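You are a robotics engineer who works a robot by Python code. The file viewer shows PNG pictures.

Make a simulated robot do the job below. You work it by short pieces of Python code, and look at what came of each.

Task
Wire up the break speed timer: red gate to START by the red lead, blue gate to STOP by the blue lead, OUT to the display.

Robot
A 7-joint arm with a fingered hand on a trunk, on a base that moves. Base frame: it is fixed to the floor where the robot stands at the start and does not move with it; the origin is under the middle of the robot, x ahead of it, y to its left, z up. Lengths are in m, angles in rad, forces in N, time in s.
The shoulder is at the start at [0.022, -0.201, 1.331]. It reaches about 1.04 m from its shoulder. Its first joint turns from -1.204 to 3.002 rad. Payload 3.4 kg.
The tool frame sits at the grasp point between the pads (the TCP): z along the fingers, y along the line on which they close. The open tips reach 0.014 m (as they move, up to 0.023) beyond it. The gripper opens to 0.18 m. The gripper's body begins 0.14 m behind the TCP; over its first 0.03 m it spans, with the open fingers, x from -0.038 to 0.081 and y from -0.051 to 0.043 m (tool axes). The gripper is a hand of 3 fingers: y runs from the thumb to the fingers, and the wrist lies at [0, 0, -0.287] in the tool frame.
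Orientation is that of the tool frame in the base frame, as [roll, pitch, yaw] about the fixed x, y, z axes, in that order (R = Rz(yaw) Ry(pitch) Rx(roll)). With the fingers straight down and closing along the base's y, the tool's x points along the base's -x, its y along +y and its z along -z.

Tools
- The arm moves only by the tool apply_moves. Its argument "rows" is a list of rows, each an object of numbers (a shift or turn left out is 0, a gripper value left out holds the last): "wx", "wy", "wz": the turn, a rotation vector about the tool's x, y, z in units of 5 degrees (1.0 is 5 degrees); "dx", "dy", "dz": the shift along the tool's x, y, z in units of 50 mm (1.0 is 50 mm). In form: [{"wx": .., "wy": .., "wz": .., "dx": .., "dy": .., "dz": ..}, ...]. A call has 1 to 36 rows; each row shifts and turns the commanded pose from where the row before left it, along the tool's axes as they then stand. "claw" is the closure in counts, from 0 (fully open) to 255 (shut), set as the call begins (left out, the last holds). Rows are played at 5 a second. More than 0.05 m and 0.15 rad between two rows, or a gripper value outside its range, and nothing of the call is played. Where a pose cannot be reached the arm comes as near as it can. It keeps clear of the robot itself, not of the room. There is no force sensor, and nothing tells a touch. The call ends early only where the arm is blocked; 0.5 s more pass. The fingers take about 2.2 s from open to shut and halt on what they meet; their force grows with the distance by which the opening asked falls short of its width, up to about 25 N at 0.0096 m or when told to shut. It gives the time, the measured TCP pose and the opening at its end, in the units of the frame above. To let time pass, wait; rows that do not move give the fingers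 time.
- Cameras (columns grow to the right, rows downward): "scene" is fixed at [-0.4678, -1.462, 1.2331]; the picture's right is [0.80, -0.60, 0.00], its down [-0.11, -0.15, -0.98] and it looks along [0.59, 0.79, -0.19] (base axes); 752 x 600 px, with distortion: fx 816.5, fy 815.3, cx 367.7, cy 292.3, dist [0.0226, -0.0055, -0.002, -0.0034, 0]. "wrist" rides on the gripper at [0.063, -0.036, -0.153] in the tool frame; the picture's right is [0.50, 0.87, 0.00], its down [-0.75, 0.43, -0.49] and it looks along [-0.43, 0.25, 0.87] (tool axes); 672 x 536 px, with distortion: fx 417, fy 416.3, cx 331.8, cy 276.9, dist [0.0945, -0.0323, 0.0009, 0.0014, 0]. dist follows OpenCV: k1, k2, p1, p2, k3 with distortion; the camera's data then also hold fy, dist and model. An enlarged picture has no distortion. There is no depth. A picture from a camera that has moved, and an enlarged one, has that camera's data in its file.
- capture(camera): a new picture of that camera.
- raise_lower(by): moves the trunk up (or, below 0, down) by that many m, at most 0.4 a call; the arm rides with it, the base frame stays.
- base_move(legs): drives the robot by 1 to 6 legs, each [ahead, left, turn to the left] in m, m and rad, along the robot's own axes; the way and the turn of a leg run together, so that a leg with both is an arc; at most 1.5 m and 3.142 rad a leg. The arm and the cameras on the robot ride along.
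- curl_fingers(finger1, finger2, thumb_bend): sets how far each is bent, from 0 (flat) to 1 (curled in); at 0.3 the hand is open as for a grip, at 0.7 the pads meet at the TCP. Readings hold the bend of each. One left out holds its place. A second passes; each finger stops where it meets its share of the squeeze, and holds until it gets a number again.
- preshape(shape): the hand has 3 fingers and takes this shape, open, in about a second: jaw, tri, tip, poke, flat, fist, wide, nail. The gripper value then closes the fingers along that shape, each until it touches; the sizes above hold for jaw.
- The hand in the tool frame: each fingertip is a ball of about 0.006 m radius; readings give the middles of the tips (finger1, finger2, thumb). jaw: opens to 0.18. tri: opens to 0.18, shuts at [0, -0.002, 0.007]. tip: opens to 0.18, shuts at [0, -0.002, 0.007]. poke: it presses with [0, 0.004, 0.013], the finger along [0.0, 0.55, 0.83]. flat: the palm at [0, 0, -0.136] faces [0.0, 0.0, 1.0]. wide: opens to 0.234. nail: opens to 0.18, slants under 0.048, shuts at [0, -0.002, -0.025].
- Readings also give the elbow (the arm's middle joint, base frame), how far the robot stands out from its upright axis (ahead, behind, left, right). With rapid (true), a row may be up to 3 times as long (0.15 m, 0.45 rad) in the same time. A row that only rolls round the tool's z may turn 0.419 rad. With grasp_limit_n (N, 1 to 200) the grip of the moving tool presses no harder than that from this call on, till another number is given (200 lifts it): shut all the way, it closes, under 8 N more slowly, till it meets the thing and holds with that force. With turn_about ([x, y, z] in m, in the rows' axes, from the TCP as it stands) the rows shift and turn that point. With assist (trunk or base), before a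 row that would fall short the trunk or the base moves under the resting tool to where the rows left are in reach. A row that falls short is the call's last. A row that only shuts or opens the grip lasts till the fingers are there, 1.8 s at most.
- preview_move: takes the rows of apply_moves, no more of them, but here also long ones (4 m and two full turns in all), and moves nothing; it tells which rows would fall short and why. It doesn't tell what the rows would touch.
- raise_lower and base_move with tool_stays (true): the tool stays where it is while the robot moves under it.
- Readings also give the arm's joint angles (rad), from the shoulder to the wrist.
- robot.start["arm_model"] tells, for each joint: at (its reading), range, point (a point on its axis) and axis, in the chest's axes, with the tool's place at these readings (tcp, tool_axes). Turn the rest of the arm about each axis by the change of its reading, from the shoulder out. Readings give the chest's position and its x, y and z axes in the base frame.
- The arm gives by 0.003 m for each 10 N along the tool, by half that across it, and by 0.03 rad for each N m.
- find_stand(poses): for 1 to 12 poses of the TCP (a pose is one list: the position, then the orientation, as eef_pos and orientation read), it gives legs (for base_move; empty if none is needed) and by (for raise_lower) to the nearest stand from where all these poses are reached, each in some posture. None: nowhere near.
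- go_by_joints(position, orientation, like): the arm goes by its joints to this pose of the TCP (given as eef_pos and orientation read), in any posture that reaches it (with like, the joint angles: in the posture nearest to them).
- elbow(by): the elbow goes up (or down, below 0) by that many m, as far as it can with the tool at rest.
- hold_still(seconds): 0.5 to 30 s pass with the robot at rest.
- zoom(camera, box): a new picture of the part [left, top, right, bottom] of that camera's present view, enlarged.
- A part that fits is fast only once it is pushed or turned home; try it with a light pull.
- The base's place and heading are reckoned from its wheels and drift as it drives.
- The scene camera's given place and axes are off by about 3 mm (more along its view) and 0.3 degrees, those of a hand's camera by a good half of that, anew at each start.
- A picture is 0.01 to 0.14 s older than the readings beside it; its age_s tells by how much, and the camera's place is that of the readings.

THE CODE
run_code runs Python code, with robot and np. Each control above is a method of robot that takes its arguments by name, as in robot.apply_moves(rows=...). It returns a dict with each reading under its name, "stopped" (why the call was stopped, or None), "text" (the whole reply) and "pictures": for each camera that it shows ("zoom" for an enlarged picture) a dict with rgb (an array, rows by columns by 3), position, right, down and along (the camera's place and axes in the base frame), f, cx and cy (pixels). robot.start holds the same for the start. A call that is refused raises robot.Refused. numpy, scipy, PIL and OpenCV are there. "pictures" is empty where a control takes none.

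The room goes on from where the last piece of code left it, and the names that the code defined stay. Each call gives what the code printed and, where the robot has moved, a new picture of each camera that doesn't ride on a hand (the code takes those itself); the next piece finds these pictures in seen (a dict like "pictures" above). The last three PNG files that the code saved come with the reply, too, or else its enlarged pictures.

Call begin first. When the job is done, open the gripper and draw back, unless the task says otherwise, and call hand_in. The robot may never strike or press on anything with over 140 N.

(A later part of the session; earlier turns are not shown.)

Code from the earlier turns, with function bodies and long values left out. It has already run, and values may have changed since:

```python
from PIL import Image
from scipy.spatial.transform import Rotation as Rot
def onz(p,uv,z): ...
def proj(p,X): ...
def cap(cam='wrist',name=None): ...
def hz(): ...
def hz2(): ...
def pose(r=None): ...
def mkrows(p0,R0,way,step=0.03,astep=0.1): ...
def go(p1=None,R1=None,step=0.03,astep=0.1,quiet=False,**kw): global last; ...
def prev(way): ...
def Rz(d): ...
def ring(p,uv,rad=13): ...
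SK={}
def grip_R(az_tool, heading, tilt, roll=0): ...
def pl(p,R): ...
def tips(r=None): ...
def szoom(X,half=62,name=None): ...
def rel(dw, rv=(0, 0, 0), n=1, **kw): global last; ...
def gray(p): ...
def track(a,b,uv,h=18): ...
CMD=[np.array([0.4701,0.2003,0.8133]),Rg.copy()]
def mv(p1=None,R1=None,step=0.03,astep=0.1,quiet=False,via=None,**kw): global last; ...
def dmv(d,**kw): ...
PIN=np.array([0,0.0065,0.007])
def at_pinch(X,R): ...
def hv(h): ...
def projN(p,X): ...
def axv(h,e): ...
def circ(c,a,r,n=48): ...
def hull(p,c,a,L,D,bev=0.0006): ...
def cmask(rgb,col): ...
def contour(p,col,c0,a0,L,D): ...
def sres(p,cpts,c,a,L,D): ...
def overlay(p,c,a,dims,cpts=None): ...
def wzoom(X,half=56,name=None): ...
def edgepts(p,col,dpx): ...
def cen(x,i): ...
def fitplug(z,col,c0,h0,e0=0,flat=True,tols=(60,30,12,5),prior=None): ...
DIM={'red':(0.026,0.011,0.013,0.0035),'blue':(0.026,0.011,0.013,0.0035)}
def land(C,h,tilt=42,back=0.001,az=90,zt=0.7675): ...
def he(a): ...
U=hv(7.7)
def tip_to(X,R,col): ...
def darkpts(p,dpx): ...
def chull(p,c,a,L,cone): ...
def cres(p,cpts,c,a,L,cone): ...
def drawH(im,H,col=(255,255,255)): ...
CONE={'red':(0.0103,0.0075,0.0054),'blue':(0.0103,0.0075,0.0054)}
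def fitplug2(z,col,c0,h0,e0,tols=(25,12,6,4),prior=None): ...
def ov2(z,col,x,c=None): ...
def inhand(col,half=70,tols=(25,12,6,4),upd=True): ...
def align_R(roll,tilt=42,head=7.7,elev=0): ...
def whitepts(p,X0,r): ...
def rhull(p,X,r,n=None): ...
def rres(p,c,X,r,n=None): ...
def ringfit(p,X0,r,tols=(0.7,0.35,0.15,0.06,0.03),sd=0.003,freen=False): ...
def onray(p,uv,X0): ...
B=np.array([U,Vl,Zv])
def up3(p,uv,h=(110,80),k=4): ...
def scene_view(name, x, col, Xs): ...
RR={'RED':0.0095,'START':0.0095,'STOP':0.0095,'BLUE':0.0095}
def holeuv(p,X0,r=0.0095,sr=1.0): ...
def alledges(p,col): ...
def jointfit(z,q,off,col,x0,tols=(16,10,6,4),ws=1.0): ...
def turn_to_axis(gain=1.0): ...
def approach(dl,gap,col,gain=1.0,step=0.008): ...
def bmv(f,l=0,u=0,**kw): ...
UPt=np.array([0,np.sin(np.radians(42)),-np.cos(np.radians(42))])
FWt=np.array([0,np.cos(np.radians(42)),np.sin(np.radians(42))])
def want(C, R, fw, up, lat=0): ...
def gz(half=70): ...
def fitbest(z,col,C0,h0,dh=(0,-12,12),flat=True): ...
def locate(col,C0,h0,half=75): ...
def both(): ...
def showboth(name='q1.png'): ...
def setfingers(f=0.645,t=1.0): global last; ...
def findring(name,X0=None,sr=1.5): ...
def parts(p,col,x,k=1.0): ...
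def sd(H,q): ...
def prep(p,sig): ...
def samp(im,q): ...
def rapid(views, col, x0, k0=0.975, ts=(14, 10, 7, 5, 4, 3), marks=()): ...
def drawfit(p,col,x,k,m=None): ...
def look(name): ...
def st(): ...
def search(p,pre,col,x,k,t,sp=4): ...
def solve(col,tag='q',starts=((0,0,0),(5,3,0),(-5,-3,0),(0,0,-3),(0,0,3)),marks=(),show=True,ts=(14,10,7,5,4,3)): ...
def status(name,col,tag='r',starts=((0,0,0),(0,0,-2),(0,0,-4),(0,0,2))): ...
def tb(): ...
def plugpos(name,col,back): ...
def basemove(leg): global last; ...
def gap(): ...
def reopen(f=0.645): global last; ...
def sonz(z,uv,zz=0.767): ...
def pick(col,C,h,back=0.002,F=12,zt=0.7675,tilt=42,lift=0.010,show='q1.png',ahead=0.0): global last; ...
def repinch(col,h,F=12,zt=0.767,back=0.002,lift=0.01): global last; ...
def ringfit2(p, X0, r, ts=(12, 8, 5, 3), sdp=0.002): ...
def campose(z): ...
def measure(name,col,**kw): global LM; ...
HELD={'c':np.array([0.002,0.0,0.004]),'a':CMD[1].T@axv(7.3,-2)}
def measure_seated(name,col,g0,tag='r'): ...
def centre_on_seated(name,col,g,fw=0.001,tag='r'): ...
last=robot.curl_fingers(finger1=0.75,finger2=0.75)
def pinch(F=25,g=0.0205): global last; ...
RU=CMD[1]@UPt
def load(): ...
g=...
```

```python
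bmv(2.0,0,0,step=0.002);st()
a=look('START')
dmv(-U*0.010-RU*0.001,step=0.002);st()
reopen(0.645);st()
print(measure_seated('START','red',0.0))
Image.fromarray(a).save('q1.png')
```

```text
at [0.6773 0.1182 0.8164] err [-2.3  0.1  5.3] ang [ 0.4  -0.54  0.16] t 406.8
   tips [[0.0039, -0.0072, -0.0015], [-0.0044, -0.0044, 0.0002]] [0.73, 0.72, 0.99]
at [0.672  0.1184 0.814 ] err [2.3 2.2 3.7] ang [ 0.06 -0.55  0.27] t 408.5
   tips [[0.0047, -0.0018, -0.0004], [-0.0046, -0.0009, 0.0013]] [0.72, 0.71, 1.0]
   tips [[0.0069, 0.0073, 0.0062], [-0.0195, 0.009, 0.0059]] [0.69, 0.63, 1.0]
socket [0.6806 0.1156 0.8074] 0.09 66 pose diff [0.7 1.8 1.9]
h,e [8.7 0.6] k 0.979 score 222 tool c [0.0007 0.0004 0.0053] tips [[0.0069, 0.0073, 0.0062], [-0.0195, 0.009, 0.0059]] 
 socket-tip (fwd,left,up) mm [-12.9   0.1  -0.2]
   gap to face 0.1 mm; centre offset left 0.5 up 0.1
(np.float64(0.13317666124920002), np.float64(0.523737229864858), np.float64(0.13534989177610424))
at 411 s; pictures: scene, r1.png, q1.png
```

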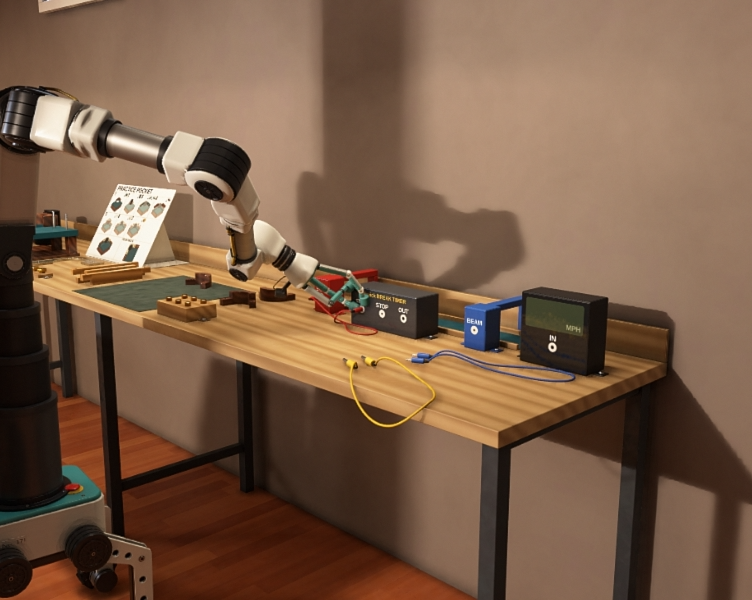

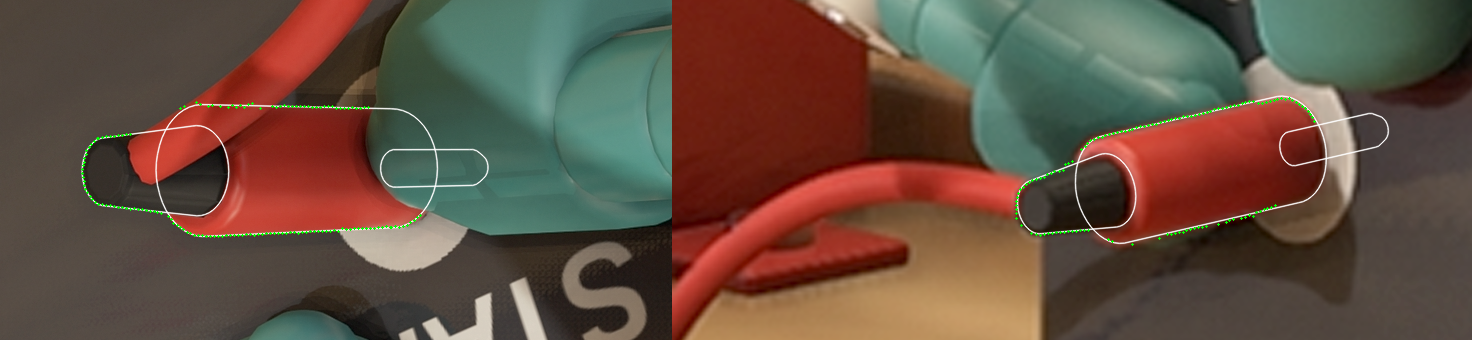

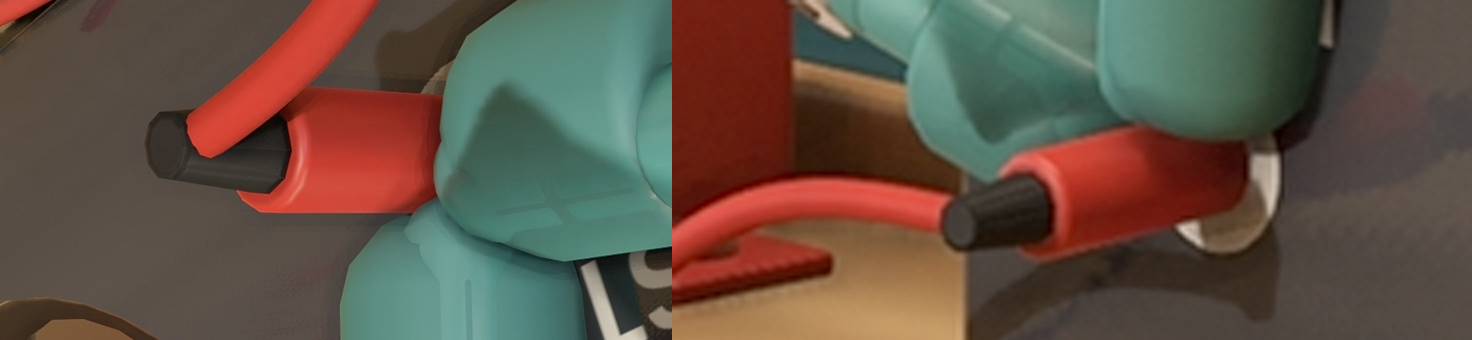

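```python
dmv(-U*0.008+RU*0.004,step=0.004)
setfingers(0.635,1.0)
dmv(-U*0.012+RU*0.025,step=0.008)
dmv(-U*0.02+np.array([0,0,0.03]),step=0.015)
print(last['joint angles'],last['elbow'],last['robot x, y, heading'])
Rr=Rot.from_rotvec(U*np.radians(-30)).as_matrix()@grip_R(90,7.7,42)
T=at_pinch(SK['RED']-U*0.025,Rr)
prev([(T-U*0.02+[0,0,0.05],Rr),(T,Rr)])
Rr2=Rot.from_rotvec(U*np.radians(-15)).as_matrix()@grip_R(90,7.7,42)
prev([(T-U*0.02+[0,0,0.05],Rr2),(T,Rr2)])
p=cap();Image.fromarray(p['rgb']).save('q1.png')
s=szoom(SK['RED']+np.array([0,-0.08,0]),62,'q2.png')
```

```text
at [0.658  0.1171 0.8123] err [-3.5 -0.  -1.4] ang [-0.09  0.13  0.33] t 412.4
[0.64, 0.63, 1.0] [[0.018, 0.0049, 0.0093], [-0.0198, 0.0093, 0.0075], [0.0001, 0.053, -0.038]]
at [0.6466 0.1271 0.8343] err [-0.8 -0.7 -1.1] ang [-0.01 -0.26  0.1 ] t 420.8
at [0.6274 0.1243 0.8646] err [-0.2 -0.9 -0.8] ang [-0.02 -0.16  0.05] t 422.1
[1.381, 0.988, -2.049, 1.977, 0.129, -1.234, 1.326] [0.2165, -0.0548, 1.1873] [-0.0415, 0.4531, -0.001]
every row is in reach
fingertips at the last pose, as now bent (base frame): [[0.663, 0.317, 0.8], [0.667, 0.284, 0.819], [0.662, 0.331, 0.863]]
every row is in reach
fingertips at the last pose, as now bent (base frame): [[0.662, 0.318, 0.805], [0.667, 0.282, 0.814], [0.664, 0.316, 0.869]]
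at 422 s; pictures: scene, q1.png, q2.png
```

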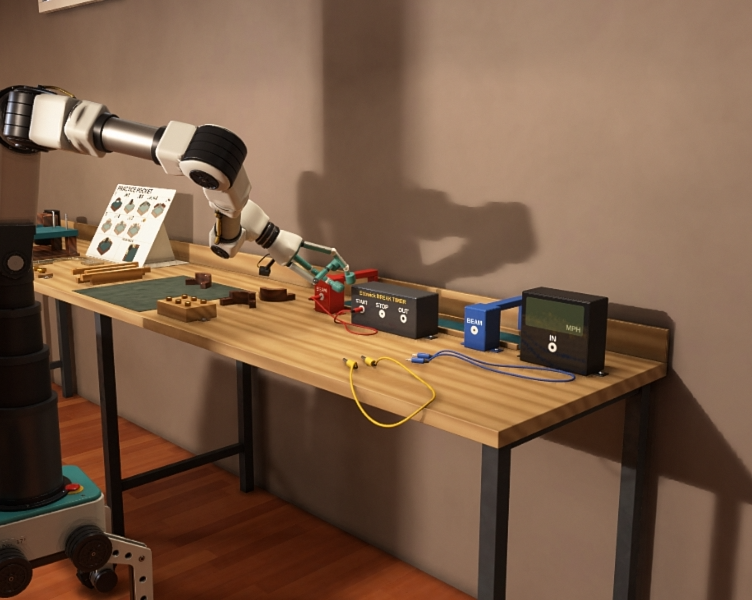

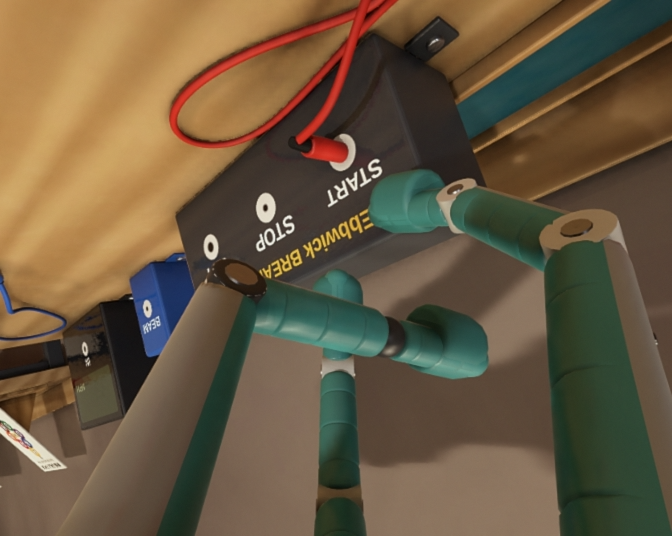

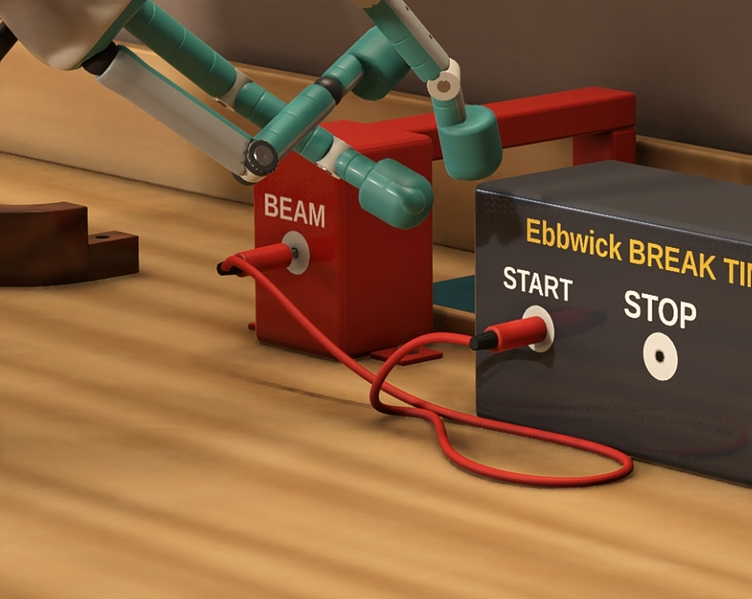

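```python
RU=Rr@UPt
T=at_pinch(SK['RED']-U*0.025,Rr)
mv(T-U*0.02+[0,0,0.05],Rr,step=0.025)
mv(T-U*0.005+RU*0.022,step=0.012)
X,im=findring('RED')
Image.fromarray(np.hstack([im,cap()['rgb'][:im.shape[0]] if cap()['rgb'].shape[0]>=im.shape[0] else im])).save('q1.png')
```

```text
at [0.6328 0.2935 0.8582] err [-0.1 -1.6  1.5] ang [ 0.11 -0.16  0.15] t 424.1
at [0.6461 0.3086 0.8271] err [-0.2  0.6  1.3] ang [ 0.11 -0.16  0.15] t 425.6
RED [0.681  0.3133 0.818 ] moved [-6.  11.3 12. ] 1.13 127
at 426 s; pictures: scene, q1.png
```

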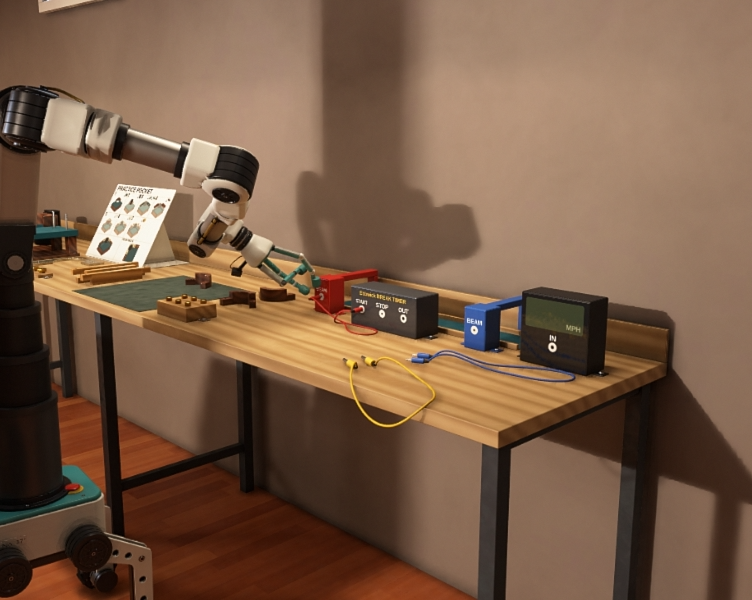

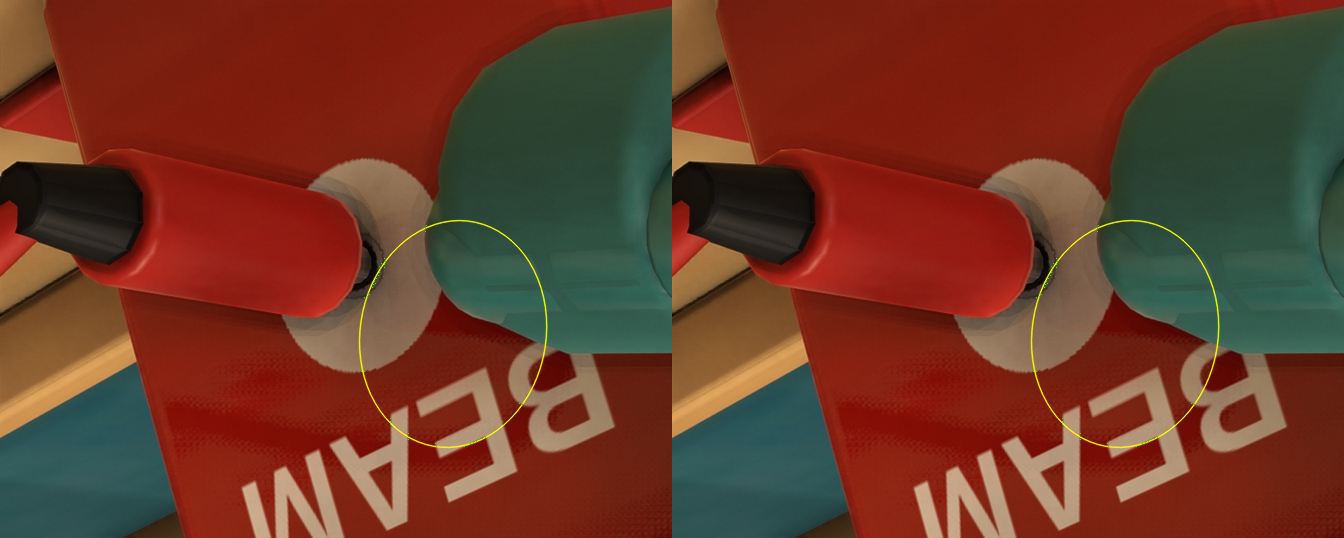

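```python
z=wzoom(SK['RED'],60);print(proj(z,SK['RED']))
X1=onray(z,np.array([360,265.]),SK['RED'])
X,im,r,n=ringfit(z,X1,RR['RED'],tols=(0.2,0.1,0.06,0.03),sd=0.05);print(X,r,n,X1)
Image.fromarray(im).save('q1.png')
if r<0.8 and np.linalg.norm(X-SK['RED'])<0.008: SK['RED']=X.copy()
print(measure_seated('RED','red',5.4))
```

```text
[336.5349 267.3295]
[0.6869 0.3041 0.8067] 0.32016754556829596 346 [0.688  0.3038 0.8064]
socket [0.6865 0.3043 0.8069] 0.09 106 pose diff [ 1.2 -0.   1.3]
h,e [8.6 1.7] k 0.985 score 227 tool c [ 0.0027 -0.0016  0.0306] tips [[0.0192, 0.0113, 0.0066], [-0.0194, 0.0106, 0.0074]] 
 socket-tip (fwd,left,up) mm [-7.  -0.4 -0.3]
   gap to face 5.9 mm; centre offset left -0.0 up 0.5
(np.float64(5.94439896901817), np.float64(-0.0039015491425587238), np.float64(0.5042592270717572))
at 426 s; pictures: q1.png, r1.png
```

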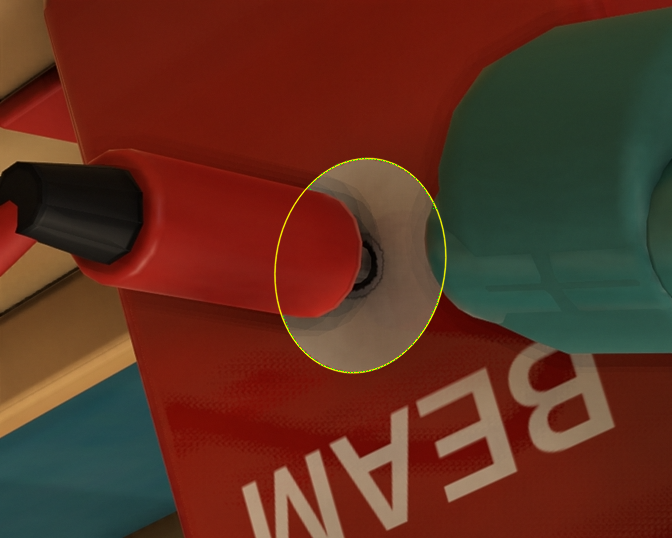

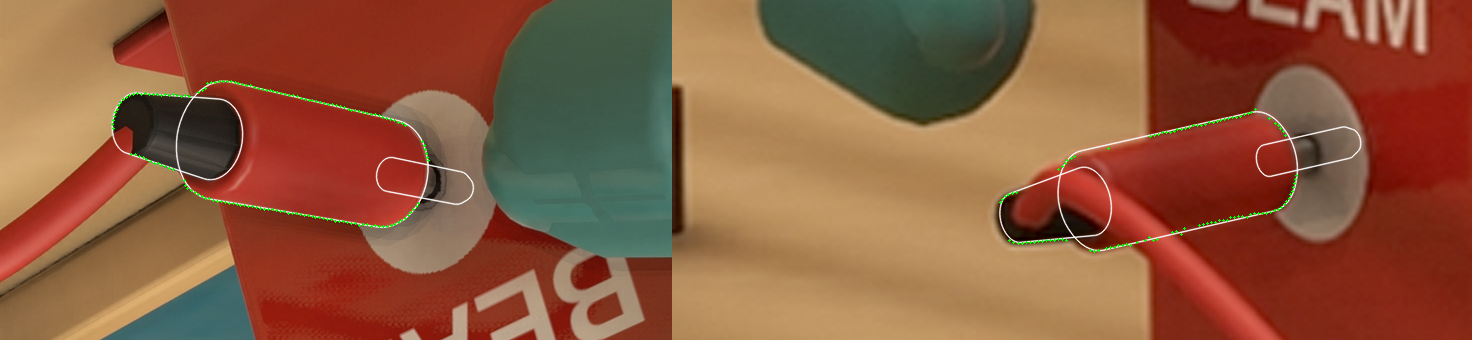

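```python
ct=HELD['c']-PIN;print(ct[0],ct@FWt,ct@UPt)
dmv(CMD[1]@(np.array([ct[0]-0.0012,0,0])+FWt*(ct@FWt-0.003)),step=0.004)
dmv(CMD[1]@(UPt*(ct@UPt+0.003)),step=0.005)
g=centre_on_seated('RED','red',5.8,fw=0.003)
g=centre_on_seated('RED','red',5.8,fw=0.003)
```

```text
0.0026740683548550116 0.009733893215581149 -0.022989272055860436
at [0.6524 0.3079 0.8252] err [-0.4 -2.3  0.1] ang [ 0.11 -0.16  0.15] t 426.3
at [0.6539 0.3008 0.8079] err [-0.3  0.5  0.2] ang [ 0.11 -0.16  0.15] t 427.6
socket [0.687  0.3032 0.8065] 0.41 126 pose diff [ 2.7 -0.3  0.9]
h,e [8.  1.4] k 0.978 score 265 tool c [0.0002 0.0062 0.01  ] tips [[0.0192, 0.0113, 0.0066], [-0.0194, 0.0106, 0.0074]] 
 socket-tip (fwd,left,up) mm [-6.8 -0.1 -0.1]
   gap to face 6.2 mm; centre offset left 0.0 up 0.6
lat 0.2 fw 1.8 up -2.4
at [0.6537 0.2966 0.8055] err [ 0.4 -1.3 -0.2] ang [ 0.11 -0.16  0.15] t 428.3
socket [0.6856 0.3036 0.8066] 0.43 106 pose diff [0.3 1.3 1.7]
h,e [7.9 1.5] k 0.982 score 247 tool c [0.0017 0.0093 0.009 ] tips [[0.0192, 0.0113, 0.0066], [-0.0194, 0.0106, 0.0074]] 
 socket-tip (fwd,left,up) mm [-6.8  0.  -0. ]
   gap to face 6.2 mm; centre offset left 0.1 up 0.6
lat 1.7 fw 3.4 up 0.4
at 428 s; pictures: scene, r1.png
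```

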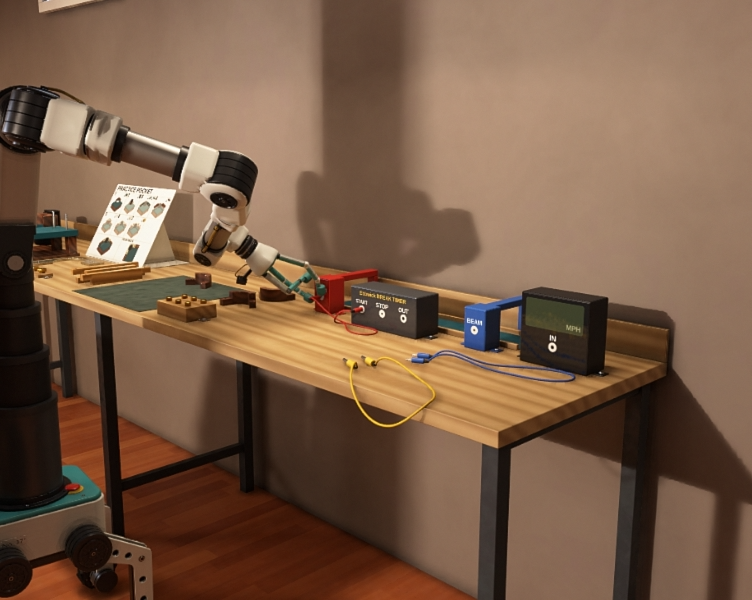

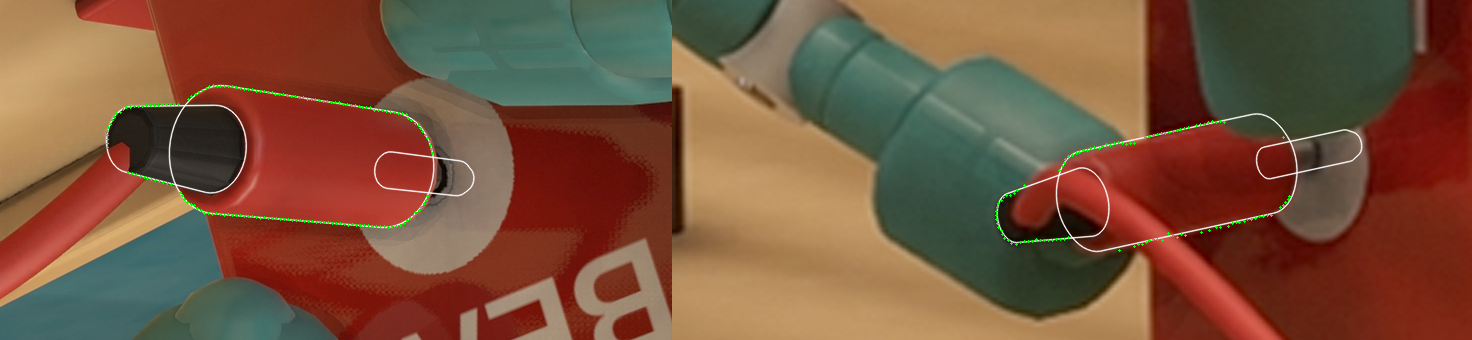

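```python
pinch(25)
dmv(U*0.006+RU*0.002,step=0.002);st()
g=measure_seated('RED','red',5.8);print(load(),gap())
def pushstep(name,col,g,f=2.5,up0=0.2,l0=0.3):
    d=U*f/1000+RU*0.00018*f+B[1]*np.clip(g[1]-l0,-1.2,1.2)*0.0008+B[2]*np.clip(g[2]+up0,-1.2,1.5)*0.001
    dmv(d,step=0.002,quiet=True)
    g2=measure_seated(name,col,g[0]-0.5)
    print('   LOAD',load(),'grip',round(gap()*1000,1));return g2
for i in range(3):
    g=pushstep('RED','red',g)
    if gap()<0.0152 or g[0]<1.0 or abs(g[1])>2.5:break
```

```text
tips [[0.0084, 0.002, 0.0029], [-0.0094, 0.0038, 0.0024]] [0.7, 0.7, 1.0]
gap 0.017897765223624986
at [0.6584 0.2992 0.8081] err [-0.7 -0.5  0.7] ang [ 0.17 -0.16 -0.02] t 430.7
   tips [[0.0075, 0.0005, 0.0028], [-0.0089, 0.0005, 0.0034]] [0.71, 0.7, 1.0]
socket [0.6863 0.3032 0.8062] 0.44 68 pose diff [-0.3  0.1  0.7]
h,e [11.4  4.6] k 0.902 score 77 tool c [0.0013 0.0054 0.0093] tips [[0.0075, 0.0005, 0.0028], [-0.0089, 0.0005, 0.0034]] 
 socket-tip (fwd,left,up) mm [-7.6 -1.2 -1.2]
   gap to face 5.2 mm; centre offset left 0.5 up 0.9
(np.float64(0.7), np.float64(1.1)) 0.016410971939528746
socket [0.6866 0.3034 0.8068] 0.44 67 pose diff [2.1 0.1 1.8]
h,e [10.3  4. ] k 0.975 score 147 tool c [0.0023 0.002  0.0073] tips [[0.0084, -0.0024, 0.0025], [-0.0088, -0.0011, 0.0024]] 
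 socket-tip (fwd,left,up) mm [-6.5 -1.  -0.7]
   gap to face 6.4 mm; centre offset left 0.2 up 1.1
   LOAD (np.float64(2.6), np.float64(0.5)) grip 17.2
socket [0.6867 0.3035 0.8063] 0.37 67 pose diff [1.8 1.6 1. ]
h,e [10.4  3.4] k 0.974 score 142 tool c [0.0027 0.0008 0.0064] tips [[0.0086, -0.0031, 0.0025], [-0.0084, -0.0014, 0.0021]] 
 socket-tip (fwd,left,up) mm [-6.5 -1.  -0.7]
   gap to face 6.4 mm; centre offset left 0.3 up 0.9
   LOAD (np.float64(3.4), np.float64(1.4)) grip 17.1
socket [0.687  0.3034 0.8073] 0.37 65 pose diff [2.  0.6 2.3]
h,e [10.8  3. ] k 0.97 score 160 tool c [ 0.0029 -0.0008  0.0056] tips [[0.0078, -0.0038, -0.0001], [-0.0091, -0.0033, 0.0026]] 
 socket-tip (fwd,left,up) mm [-6.7 -1.1 -0.7]
   gap to face 6.3 mm; centre offset left 0.3 up 0.6
   LOAD (np.float64(3.9), np.float64(1.8)) grip 17.1
at 433 s; pictures: scene, r1.png
```

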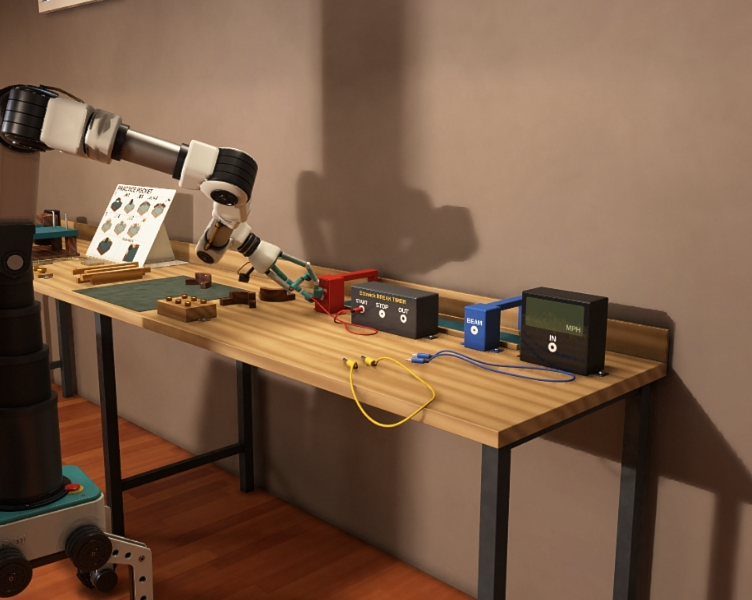

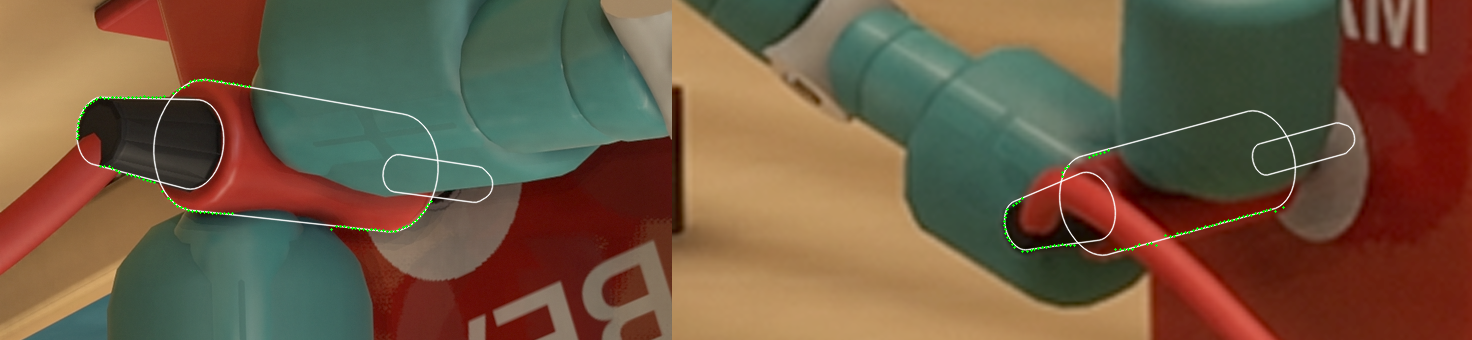

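```python
def rearoff(col):
    x=LM['x'];L=DIM[col][0];r=x[:3]-axv(x[3],x[4])*(L/2+CONE[col][0]);d=B@(LM['Xs']-r)*1000
    return np.array([d[0]-(L+CONE[col][0])*1000,d[1],d[2]])
def pushstep(name,col,g,f=2.5,up0=0.1,l0=0.2,k=1.0):
    d=U*f/1000+RU*0.00018*f+B[1]*np.clip(g[1]-l0,-1.5,1.5)*0.001*k+B[2]*np.clip(g[2]+up0,-1.5,1.5)*0.001*k
    dmv(d,step=0.002,quiet=True)
    measure_seated(name,col,g[0]-0.5);g2=rearoff(col)
    print('   REAR',np.round(g2,1),'LOAD',load(),'grip',round(gap()*1000,1));return g2
g=rearoff('red');print(g)
g=pushstep('RED','red',g,f=0.5)
for i in range(3):
    g=pushstep('RED','red',g,f=2.0)
    if gap()<0.0152 or g[0]<1.0 or abs(g[1])>3:break
```

```text
[6.2012 1.5759 1.8237]
socket [0.6872 0.3042 0.8073] 0.37 61 pose diff [3.2 0.6 1.5]
h,e [9.7 0.2] k 0.976 score 151 tool c [ 0.0025 -0.0014  0.0064] tips [[0.0075, -0.0049, 0.0013], [-0.0091, -0.0033, 0.0026]] 
 socket-tip (fwd,left,up) mm [-7.4 -1.  -0.5]
   gap to face 5.6 mm; centre offset left -0.1 up -0.4
   REAR [ 5.5  0.7 -0.3] LOAD (np.float64(4.5), np.float64(1.3)) grip 16.7
socket [0.6869 0.3038 0.8069] 0.37 60 pose diff [1.7 0.4 1.4]
h,e [9.9 0.1] k 0.977 score 150 tool c [ 0.0022 -0.0024  0.0063] tips [[0.0081, -0.0061, 0.0006], [-0.0091, -0.0038, 0.0022]] 
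 socket-tip (fwd,left,up) mm [-7.7 -0.9 -0.4]
   gap to face 5.3 mm; centre offset left 0.0 up -0.4
   REAR [ 5.3  0.9 -0.3] LOAD (np.float64(4.4), np.float64(2.6)) grip 17.4
ring not seen 9 0
socket [0.6869 0.3041 0.8067] 9 0 pose diff [ 0.8 -0.7  2.9]
h,e [8.2 2. ] k 0.995 score 165 tool c [ 0.0013 -0.0092  0.0074] tips [[0.0031, -0.0028, -0.0002], [-0.005, -0.002, 0.0011]] 
 socket-tip (fwd,left,up) mm [-8.3  2.8 -0.6]
   gap to face 4.7 mm; centre offset left 3.1 up 0.3
   REAR [4.7 3.3 1.2] LOAD (np.float64(0.4), np.float64(-0.4)) grip 8.2
at 435 s; pictures: scene, r1.png
```

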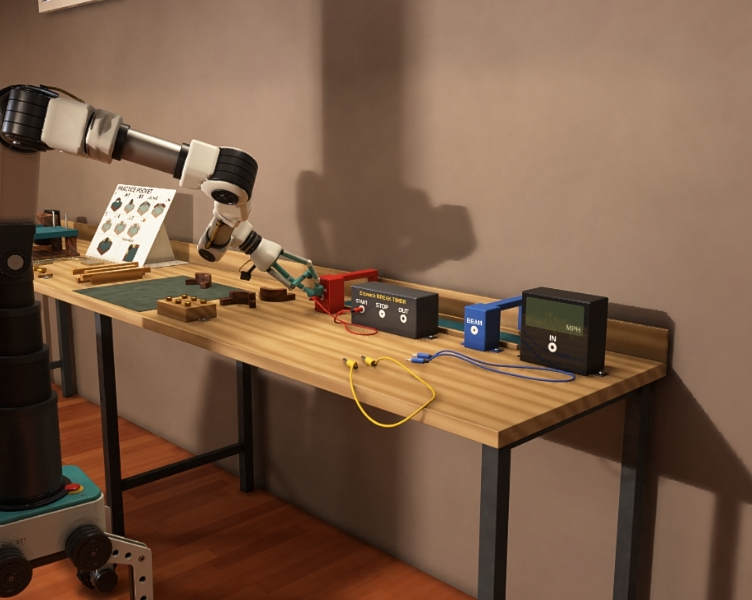

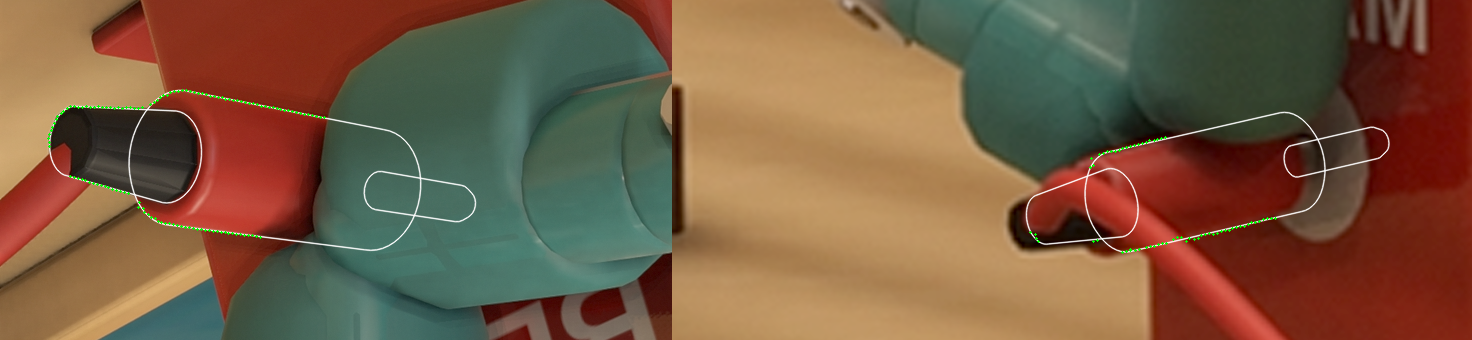

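```python
def centre2(name,col,g,fw=0.003,up=0.0025,lat=0.0012,tag='r',tol=0.001):
    g,l,u=measure_seated(name,col,g,tag)
    ct=HELD['c']-PIN;print('lat %.1f fw %.1f up %.1f'%(ct[0]*1e3,ct@FWt*1e3,ct@UPt*1e3))
    corr=CMD[1]@(np.array([ct[0]-lat,0,0])+UPt*(ct@UPt-up)+FWt*(ct@FWt-fw))
    if np.linalg.norm(corr)>tol and np.linalg.norm(corr)<0.02: dmv(corr,step=0.004)
    return g
dmv(-U*0.014+RU*0.002,step=0.004)
reopen(0.64);setfingers(0.64,1.0)
g=centre2('RED','red',5.3,up=0.001)
g=centre2('RED','red',5.3)
g=centre2('RED','red',5.3)
```

```text
at [0.6562 0.303  0.8161] err [-0.3 -1.1  0.6] ang [ 0.23 -0.15  0.09] t 436.2
[0.64, 0.64, 1.0] [[0.0169, 0.0093, 0.0071], [-0.0169, 0.0102, 0.0074], [0.0001, 0.053, -0.038]]
socket [0.6858 0.3035 0.8066] 0.4 97 pose diff [0.8 0.6 0.4]
h,e [8.1 1.9] k 0.982 score 268 tool c [0.0017 0.0001 0.0153] tips [[0.0169, 0.0093, 0.0071], [-0.0169, 0.0102, 0.0074]] 
 socket-tip (fwd,left,up) mm [-7.7 -0.2 -0.1]
   gap to face 5.3 mm; centre offset left 0.0 up 0.7
lat 1.7 fw 0.8 up -10.4
at [0.6539 0.2966 0.8046] err [-1.1 -2.  -0.8] ang [ 0.23 -0.15  0.09] t 441.2
socket [0.6869 0.3032 0.8071] 0.37 94 pose diff [2.1 0.8 2.5]
h,e [8.1 1.8] k 0.99 score 226 tool c [0.0016 0.0102 0.0093] tips [[0.0169, 0.0093, 0.0071], [-0.0169, 0.0102, 0.0074]] 
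 socket-tip (fwd,left,up) mm [-8.4  0.1  0. ]
   gap to face 4.6 mm; centre offset left 0.3 up 0.8
lat 1.6 fw 4.3 up 0.8
at [0.6545 0.2977 0.8045] err [-1.8 -0.5  0.8] ang [ 0.28 -0.09  0.06] t 441.8
socket [0.6866 0.3032 0.8063] 0.42 104 pose diff [ 2.5 -0.1  0.6]
h,e [7.8 1.6] k 0.986 score 225 tool c [0.0008 0.0098 0.0077] tips [[0.0169, 0.0093, 0.0071], [-0.0169, 0.0102, 0.0074]] 
 socket-tip (fwd,left,up) mm [-8.3  0.4  0.2]
   gap to face 4.7 mm; centre offset left 0.4 up 0.9
lat 0.8 fw 2.9 up 1.6
at 442 s; pictures: scene, r1.png
```

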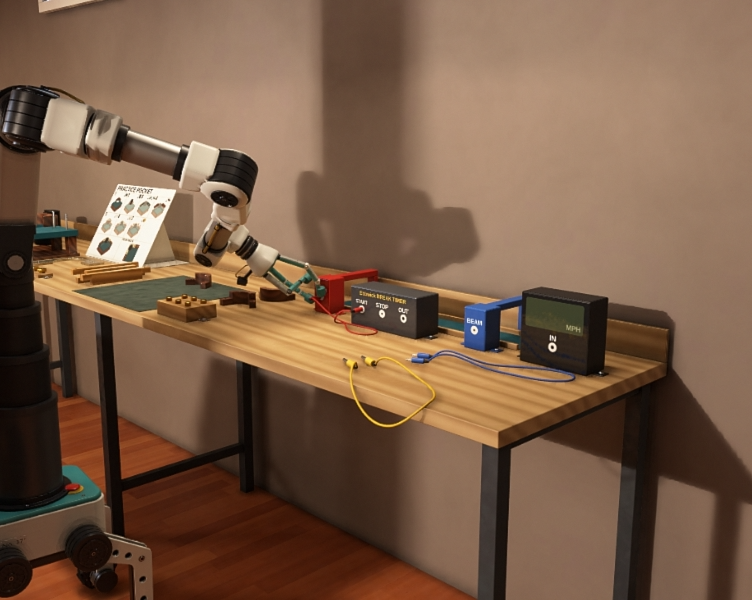

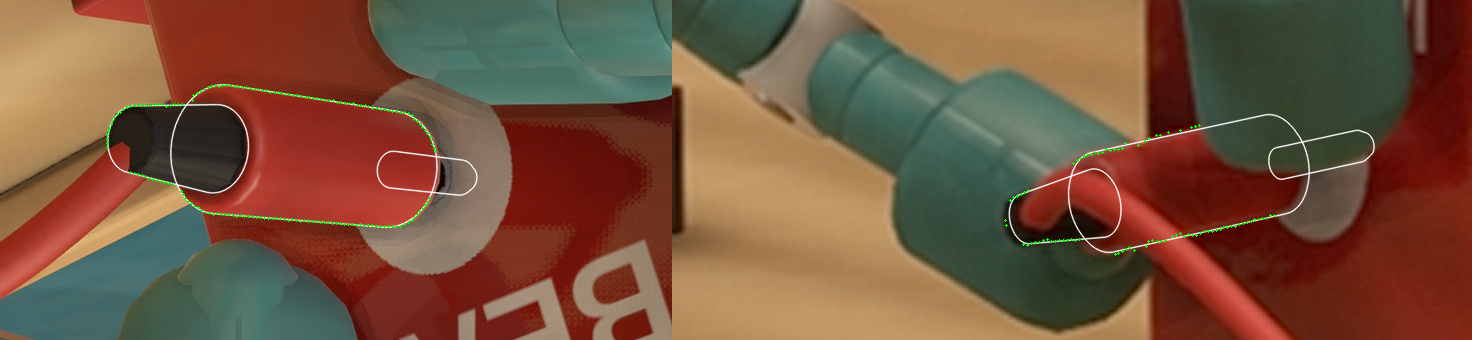

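```python
dmv(-RU*0.001,step=0.002)
pinch(25)
dmv(U*0.007+RU*0.002,step=0.002);st()
measure_seated('RED','red',5.2);g=rearoff('red');print(g,load(),gap())
def ballup(): 
    f=np.array(last['fingertips'])[:2].mean(0);d=f-HELD['c'];return np.round([d@FWt*1e3,d@UPt*1e3],1)
print(ballup())
for i in range(3):
    g=pushstep('RED','red',g,f=2.5,k=0.8,up0=-0.2);print(ballup())
    if gap()<0.0158 or g[0]<1.0 or abs(g[1])>3:break
```

```text
at [0.6548 0.2964 0.8031] err [-1.6 -1.3  0.3] ang [ 0.22 -0.1   0.06] t 442.5
   tips [[0.0088, 0.0012, 0.0029], [-0.0103, 0.0032, 0.0034]] [0.7, 0.69, 1.0]
gap 0.019210934386437322
at [0.661  0.2998 0.8048] err [-2.2  0.2  0.2] ang [ 0.17 -0.16  0.03] t 445.1
   tips [[0.0079, -0.0012, 0.0024], [-0.0101, -0.0008, 0.0028]] [0.71, 0.7, 1.0]
socket [0.6864 0.3028 0.8065] 0.37 78 pose diff [ 1.7 -1.3  0.7]
h,e [6.8 2.5] k 0.992 score 155 tool c [0.0013 0.0043 0.0032] tips [[0.0079, -0.0012, 0.0024], [-0.0101, -0.0008, 0.0028]] 
 socket-tip (fwd,left,up) mm [-7.3  0.2  0. ]
   gap to face 5.7 mm; centre offset left -0.2 up 1.2
[ 5.6671 -0.5917  2.2113] (np.float64(2.2), np.float64(0.6)) 0.01800888669518469
[-4.4 -3.1]
socket [0.6861 0.3037 0.8052] 0.31 76 pose diff [ 0.8  1.  -0.6]
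h,e [6.3 0.9] k 0.998 score 164 tool c [0.0013 0.0028 0.0037] tips [[0.0081, -0.0026, 0.0021], [-0.0103, -0.0013, 0.0018]] 
 socket-tip (fwd,left,up) mm [-7.4  0.2  0.2]
   gap to face 5.6 mm; centre offset left -0.4 up 0.6
   REAR [ 5.6 -1.   0.9] LOAD (np.float64(3.3), np.float64(2.5)) grip 18.4
[-4.7 -1.9]
socket [0.6863 0.3031 0.8057] 0.38 75 pose diff [ 1.2 -0.7  0.7]
h,e [7.8 0.7] k 0.993 score 174 tool c [0.0019 0.0014 0.0022] tips [[0.0082, -0.0041, 0.0021], [-0.0101, -0.0036, 0.002]] 
 socket-tip (fwd,left,up) mm [-8.5  0.4  0.3]
   gap to face 4.5 mm; centre offset left 0.4 up 0.6
   REAR [4.5 0.5 0.9] LOAD (np.float64(2.7), np.float64(1.7)) grip 18.3
[-4.  -3.4]
socket [0.6864 0.3032 0.8067] 0.38 73 pose diff [ 1.7 -0.6  0.7]
h,e [7.6 0.3] k 0.993 score 173 tool c [0.0016 0.0006 0.0023] tips [[0.0082, -0.0044, 0.0008], [-0.0106, -0.0034, 0.0024]] 
 socket-tip (fwd,left,up) mm [-8.3 -0.   0.1]
   gap to face 4.7 mm; centre offset left -0.1 up 0.2
   REAR [ 4.7 -0.1  0.4] LOAD (np.float64(5.3), np.float64(3.7)) grip 18.9
[-3.8 -2.5]
at 447 s; pictures: scene, r1.png
```

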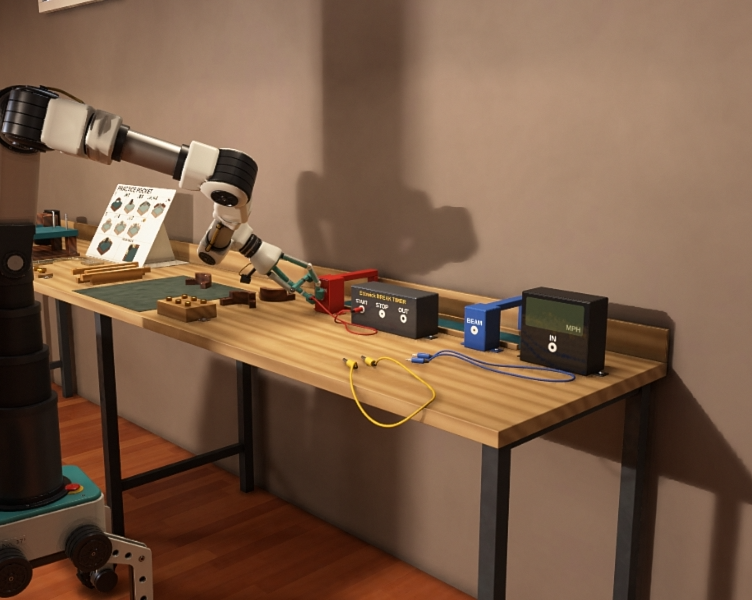

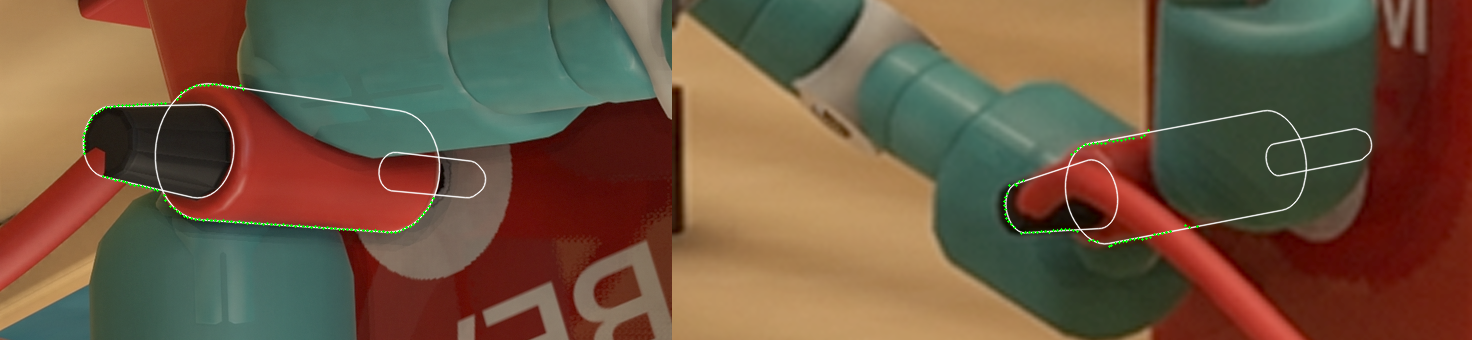

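```python
for i in range(4):
    g=pushstep('RED','red',g,f=2.5,k=0.8,up0=0.0);print(ballup())
    if gap()<0.0158 or g[0]<1.0 or abs(g[1])>3:break
```

```text
socket [0.6866 0.3035 0.8061] 0.35 73 pose diff [1.9 0.8 0.6]
h,e [7.7 0.1] k 0.987 score 172 tool c [ 0.0019 -0.0008  0.0011] tips [[0.0074, -0.006, 0.0011], [-0.0102, -0.0054, 0.0017]] 
 socket-tip (fwd,left,up) mm [-8.8 -0.1 -0. ]
   gap to face 4.2 mm; centre offset left -0.1 up 0.0
   REAR [ 4.2 -0.1  0. ] LOAD (np.float64(5.8), np.float64(3.7)) grip 17.6
[-3.5 -3.5]
socket [0.6871 0.3046 0.8059] 0.36 73 pose diff [2.2 0.5 0.3]
h,e [8.1 0.3] k 0.989 score 180 tool c [ 0.002  -0.0019  0.0004] tips [[0.0079, -0.0075, 0.0004], [-0.0105, -0.0054, 0.0003]] 
 socket-tip (fwd,left,up) mm [-9.4 -0.   0. ]
   gap to face 3.6 mm; centre offset left 0.2 up 0.2
   REAR [3.6 0.3 0.3] LOAD (np.float64(5.9), np.float64(3.7)) grip 18.5
[-3.4 -3. ]
socket [0.687  0.304  0.8065] 0.33 74 pose diff [1.4 1.8 1.2]
h,e [7.6 0.3] k 0.989 score 180 tool c [ 0.0018 -0.003   0.0001] tips [[0.0067, -0.0079, 0.0006], [-0.0101, -0.0076, 0.0013]] 
 socket-tip (fwd,left,up) mm [-9.8  0.   0.1]
   gap to face 3.2 mm; centre offset left -0.0 up 0.2
   REAR [ 3.2 -0.1  0.3] LOAD (np.float64(6.5), np.float64(4.8)) grip 16.8
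[-3.  -3.8]
socket [0.6868 0.3036 0.8069] 0.4 56 pose diff [1.8 1.2 2.2]
h,e [ 7.4 -0.9] k 0.993 score 174 tool c [ 0.0019 -0.003   0.0006] tips [[0.0089, -0.0079, 0.0012], [-0.0091, -0.0069, 0.0009]] 
 socket-tip (fwd,left,up) mm [-13.5   0.2   0.2]
   gap to face -0.5 mm; centre offset left 0.1 up -0.2
   REAR [-0.5 -0.1 -0.6] LOAD (np.float64(6.2), np.float64(4.3)) grip 18.0
[-3.  -3.2]
at 450 s; pictures: scene, r1.png
```

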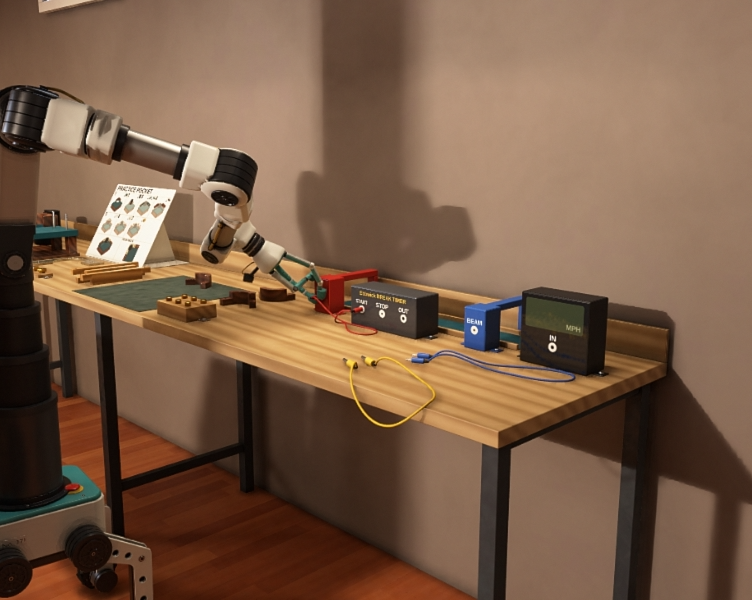

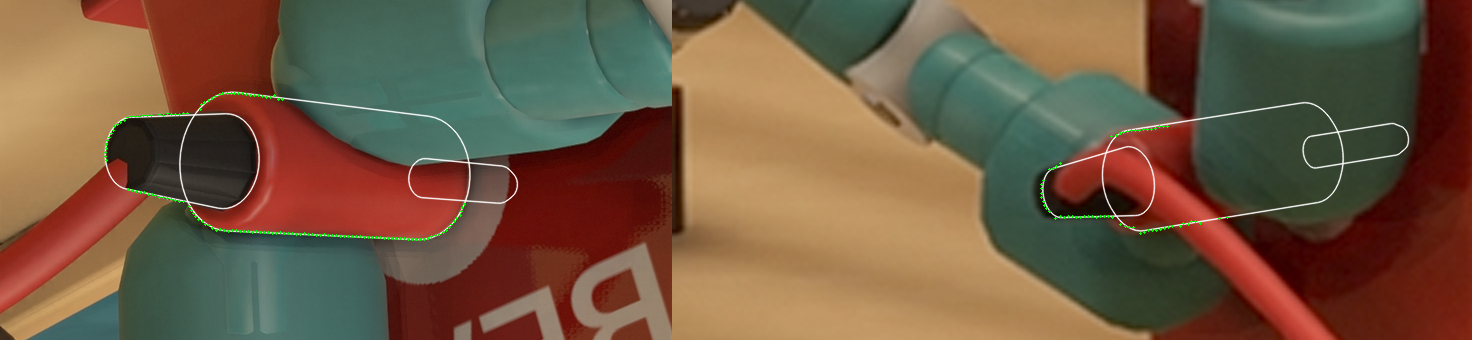

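```python
dmv(-U*0.015-RU*0.0038,step=0.003);st()
print(measure_seated('RED','red',0.0),load(),rearoff('red'))
reopen(0.635);setfingers(0.635,1.0)
print(measure_seated('RED','red',0.0),load(),rearoff('red'))
dmv(-U*0.006+RU*0.025,step=0.008)
dmv(-U*0.025+np.array([0,0,0.05]),step=0.015)
s=szoom(SK['RED']+np.array([0,-0.08,0]),50,'q2.png')
```

```text
at [0.6656 0.2971 0.8067] err [-0.4 -0.6 -0.5] ang [ 0.4  -0.17  0.  ] t 451.6
   tips [[0.0102, -0.0007, 0.0035], [-0.0097, -0.0001, 0.0034]] [0.7, 0.7, 1.0]
socket [0.6864 0.303  0.8061] 0.43 59 pose diff [ 3.1 -0.1  0.6]
h,e [ 9.  -0.9] k 0.977 score 154 tool c [0.0035 0.0049 0.0026] tips [[0.0102, -0.0007, 0.0035], [-0.0097, -0.0001, 0.0034]] 
 socket-tip (fwd,left,up) mm [-13.   -0.8  -0.3]
   gap to face 0.0 mm; centre offset left -0.2 up -0.7
(np.float64(0.027077899638531022), np.float64(-0.18489469679471635), np.float64(-0.7260905077154378)) (np.float64(0.5), np.float64(-2.6)) [ 0.0183  0.3388 -1.0935]
[0.63, 0.63, 1.0] [[0.0181, 0.0109, 0.0066], [-0.0186, 0.011, 0.0072], [0.0001, 0.053, -0.038]]
socket [0.6859 0.3021 0.8064] 0.36 115 pose diff [1.  0.3 3.2]
h,e [ 7.7 -0.5] k 0.984 score 235 tool c [0.0032 0.0065 0.0053] tips [[0.0181, 0.0109, 0.0066], [-0.0186, 0.011, 0.0072]] 
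 socket-tip (fwd,left,up) mm [-13.2   0.1   0.1]
   gap to face -0.2 mm; centre offset left 0.1 up -0.2
(np.float64(-0.19421401599629995), np.float64(0.14649240194172541), np.float64(-0.1618101853425591)) (np.float64(1.9), np.float64(0.9)) [-0.1951  0.16   -0.3665]
at [0.6558 0.3074 0.8289] err [-2.6 -1.9  0. ] ang [ 0.09 -0.01  0.06] t 457.8
at [0.6324 0.3041 0.8782] err [-1.2 -1.8 -0.7] ang [ 0.09 -0.01  0.06] t 459.2
at 459 s; pictures: scene, r1.png, q2.png
```

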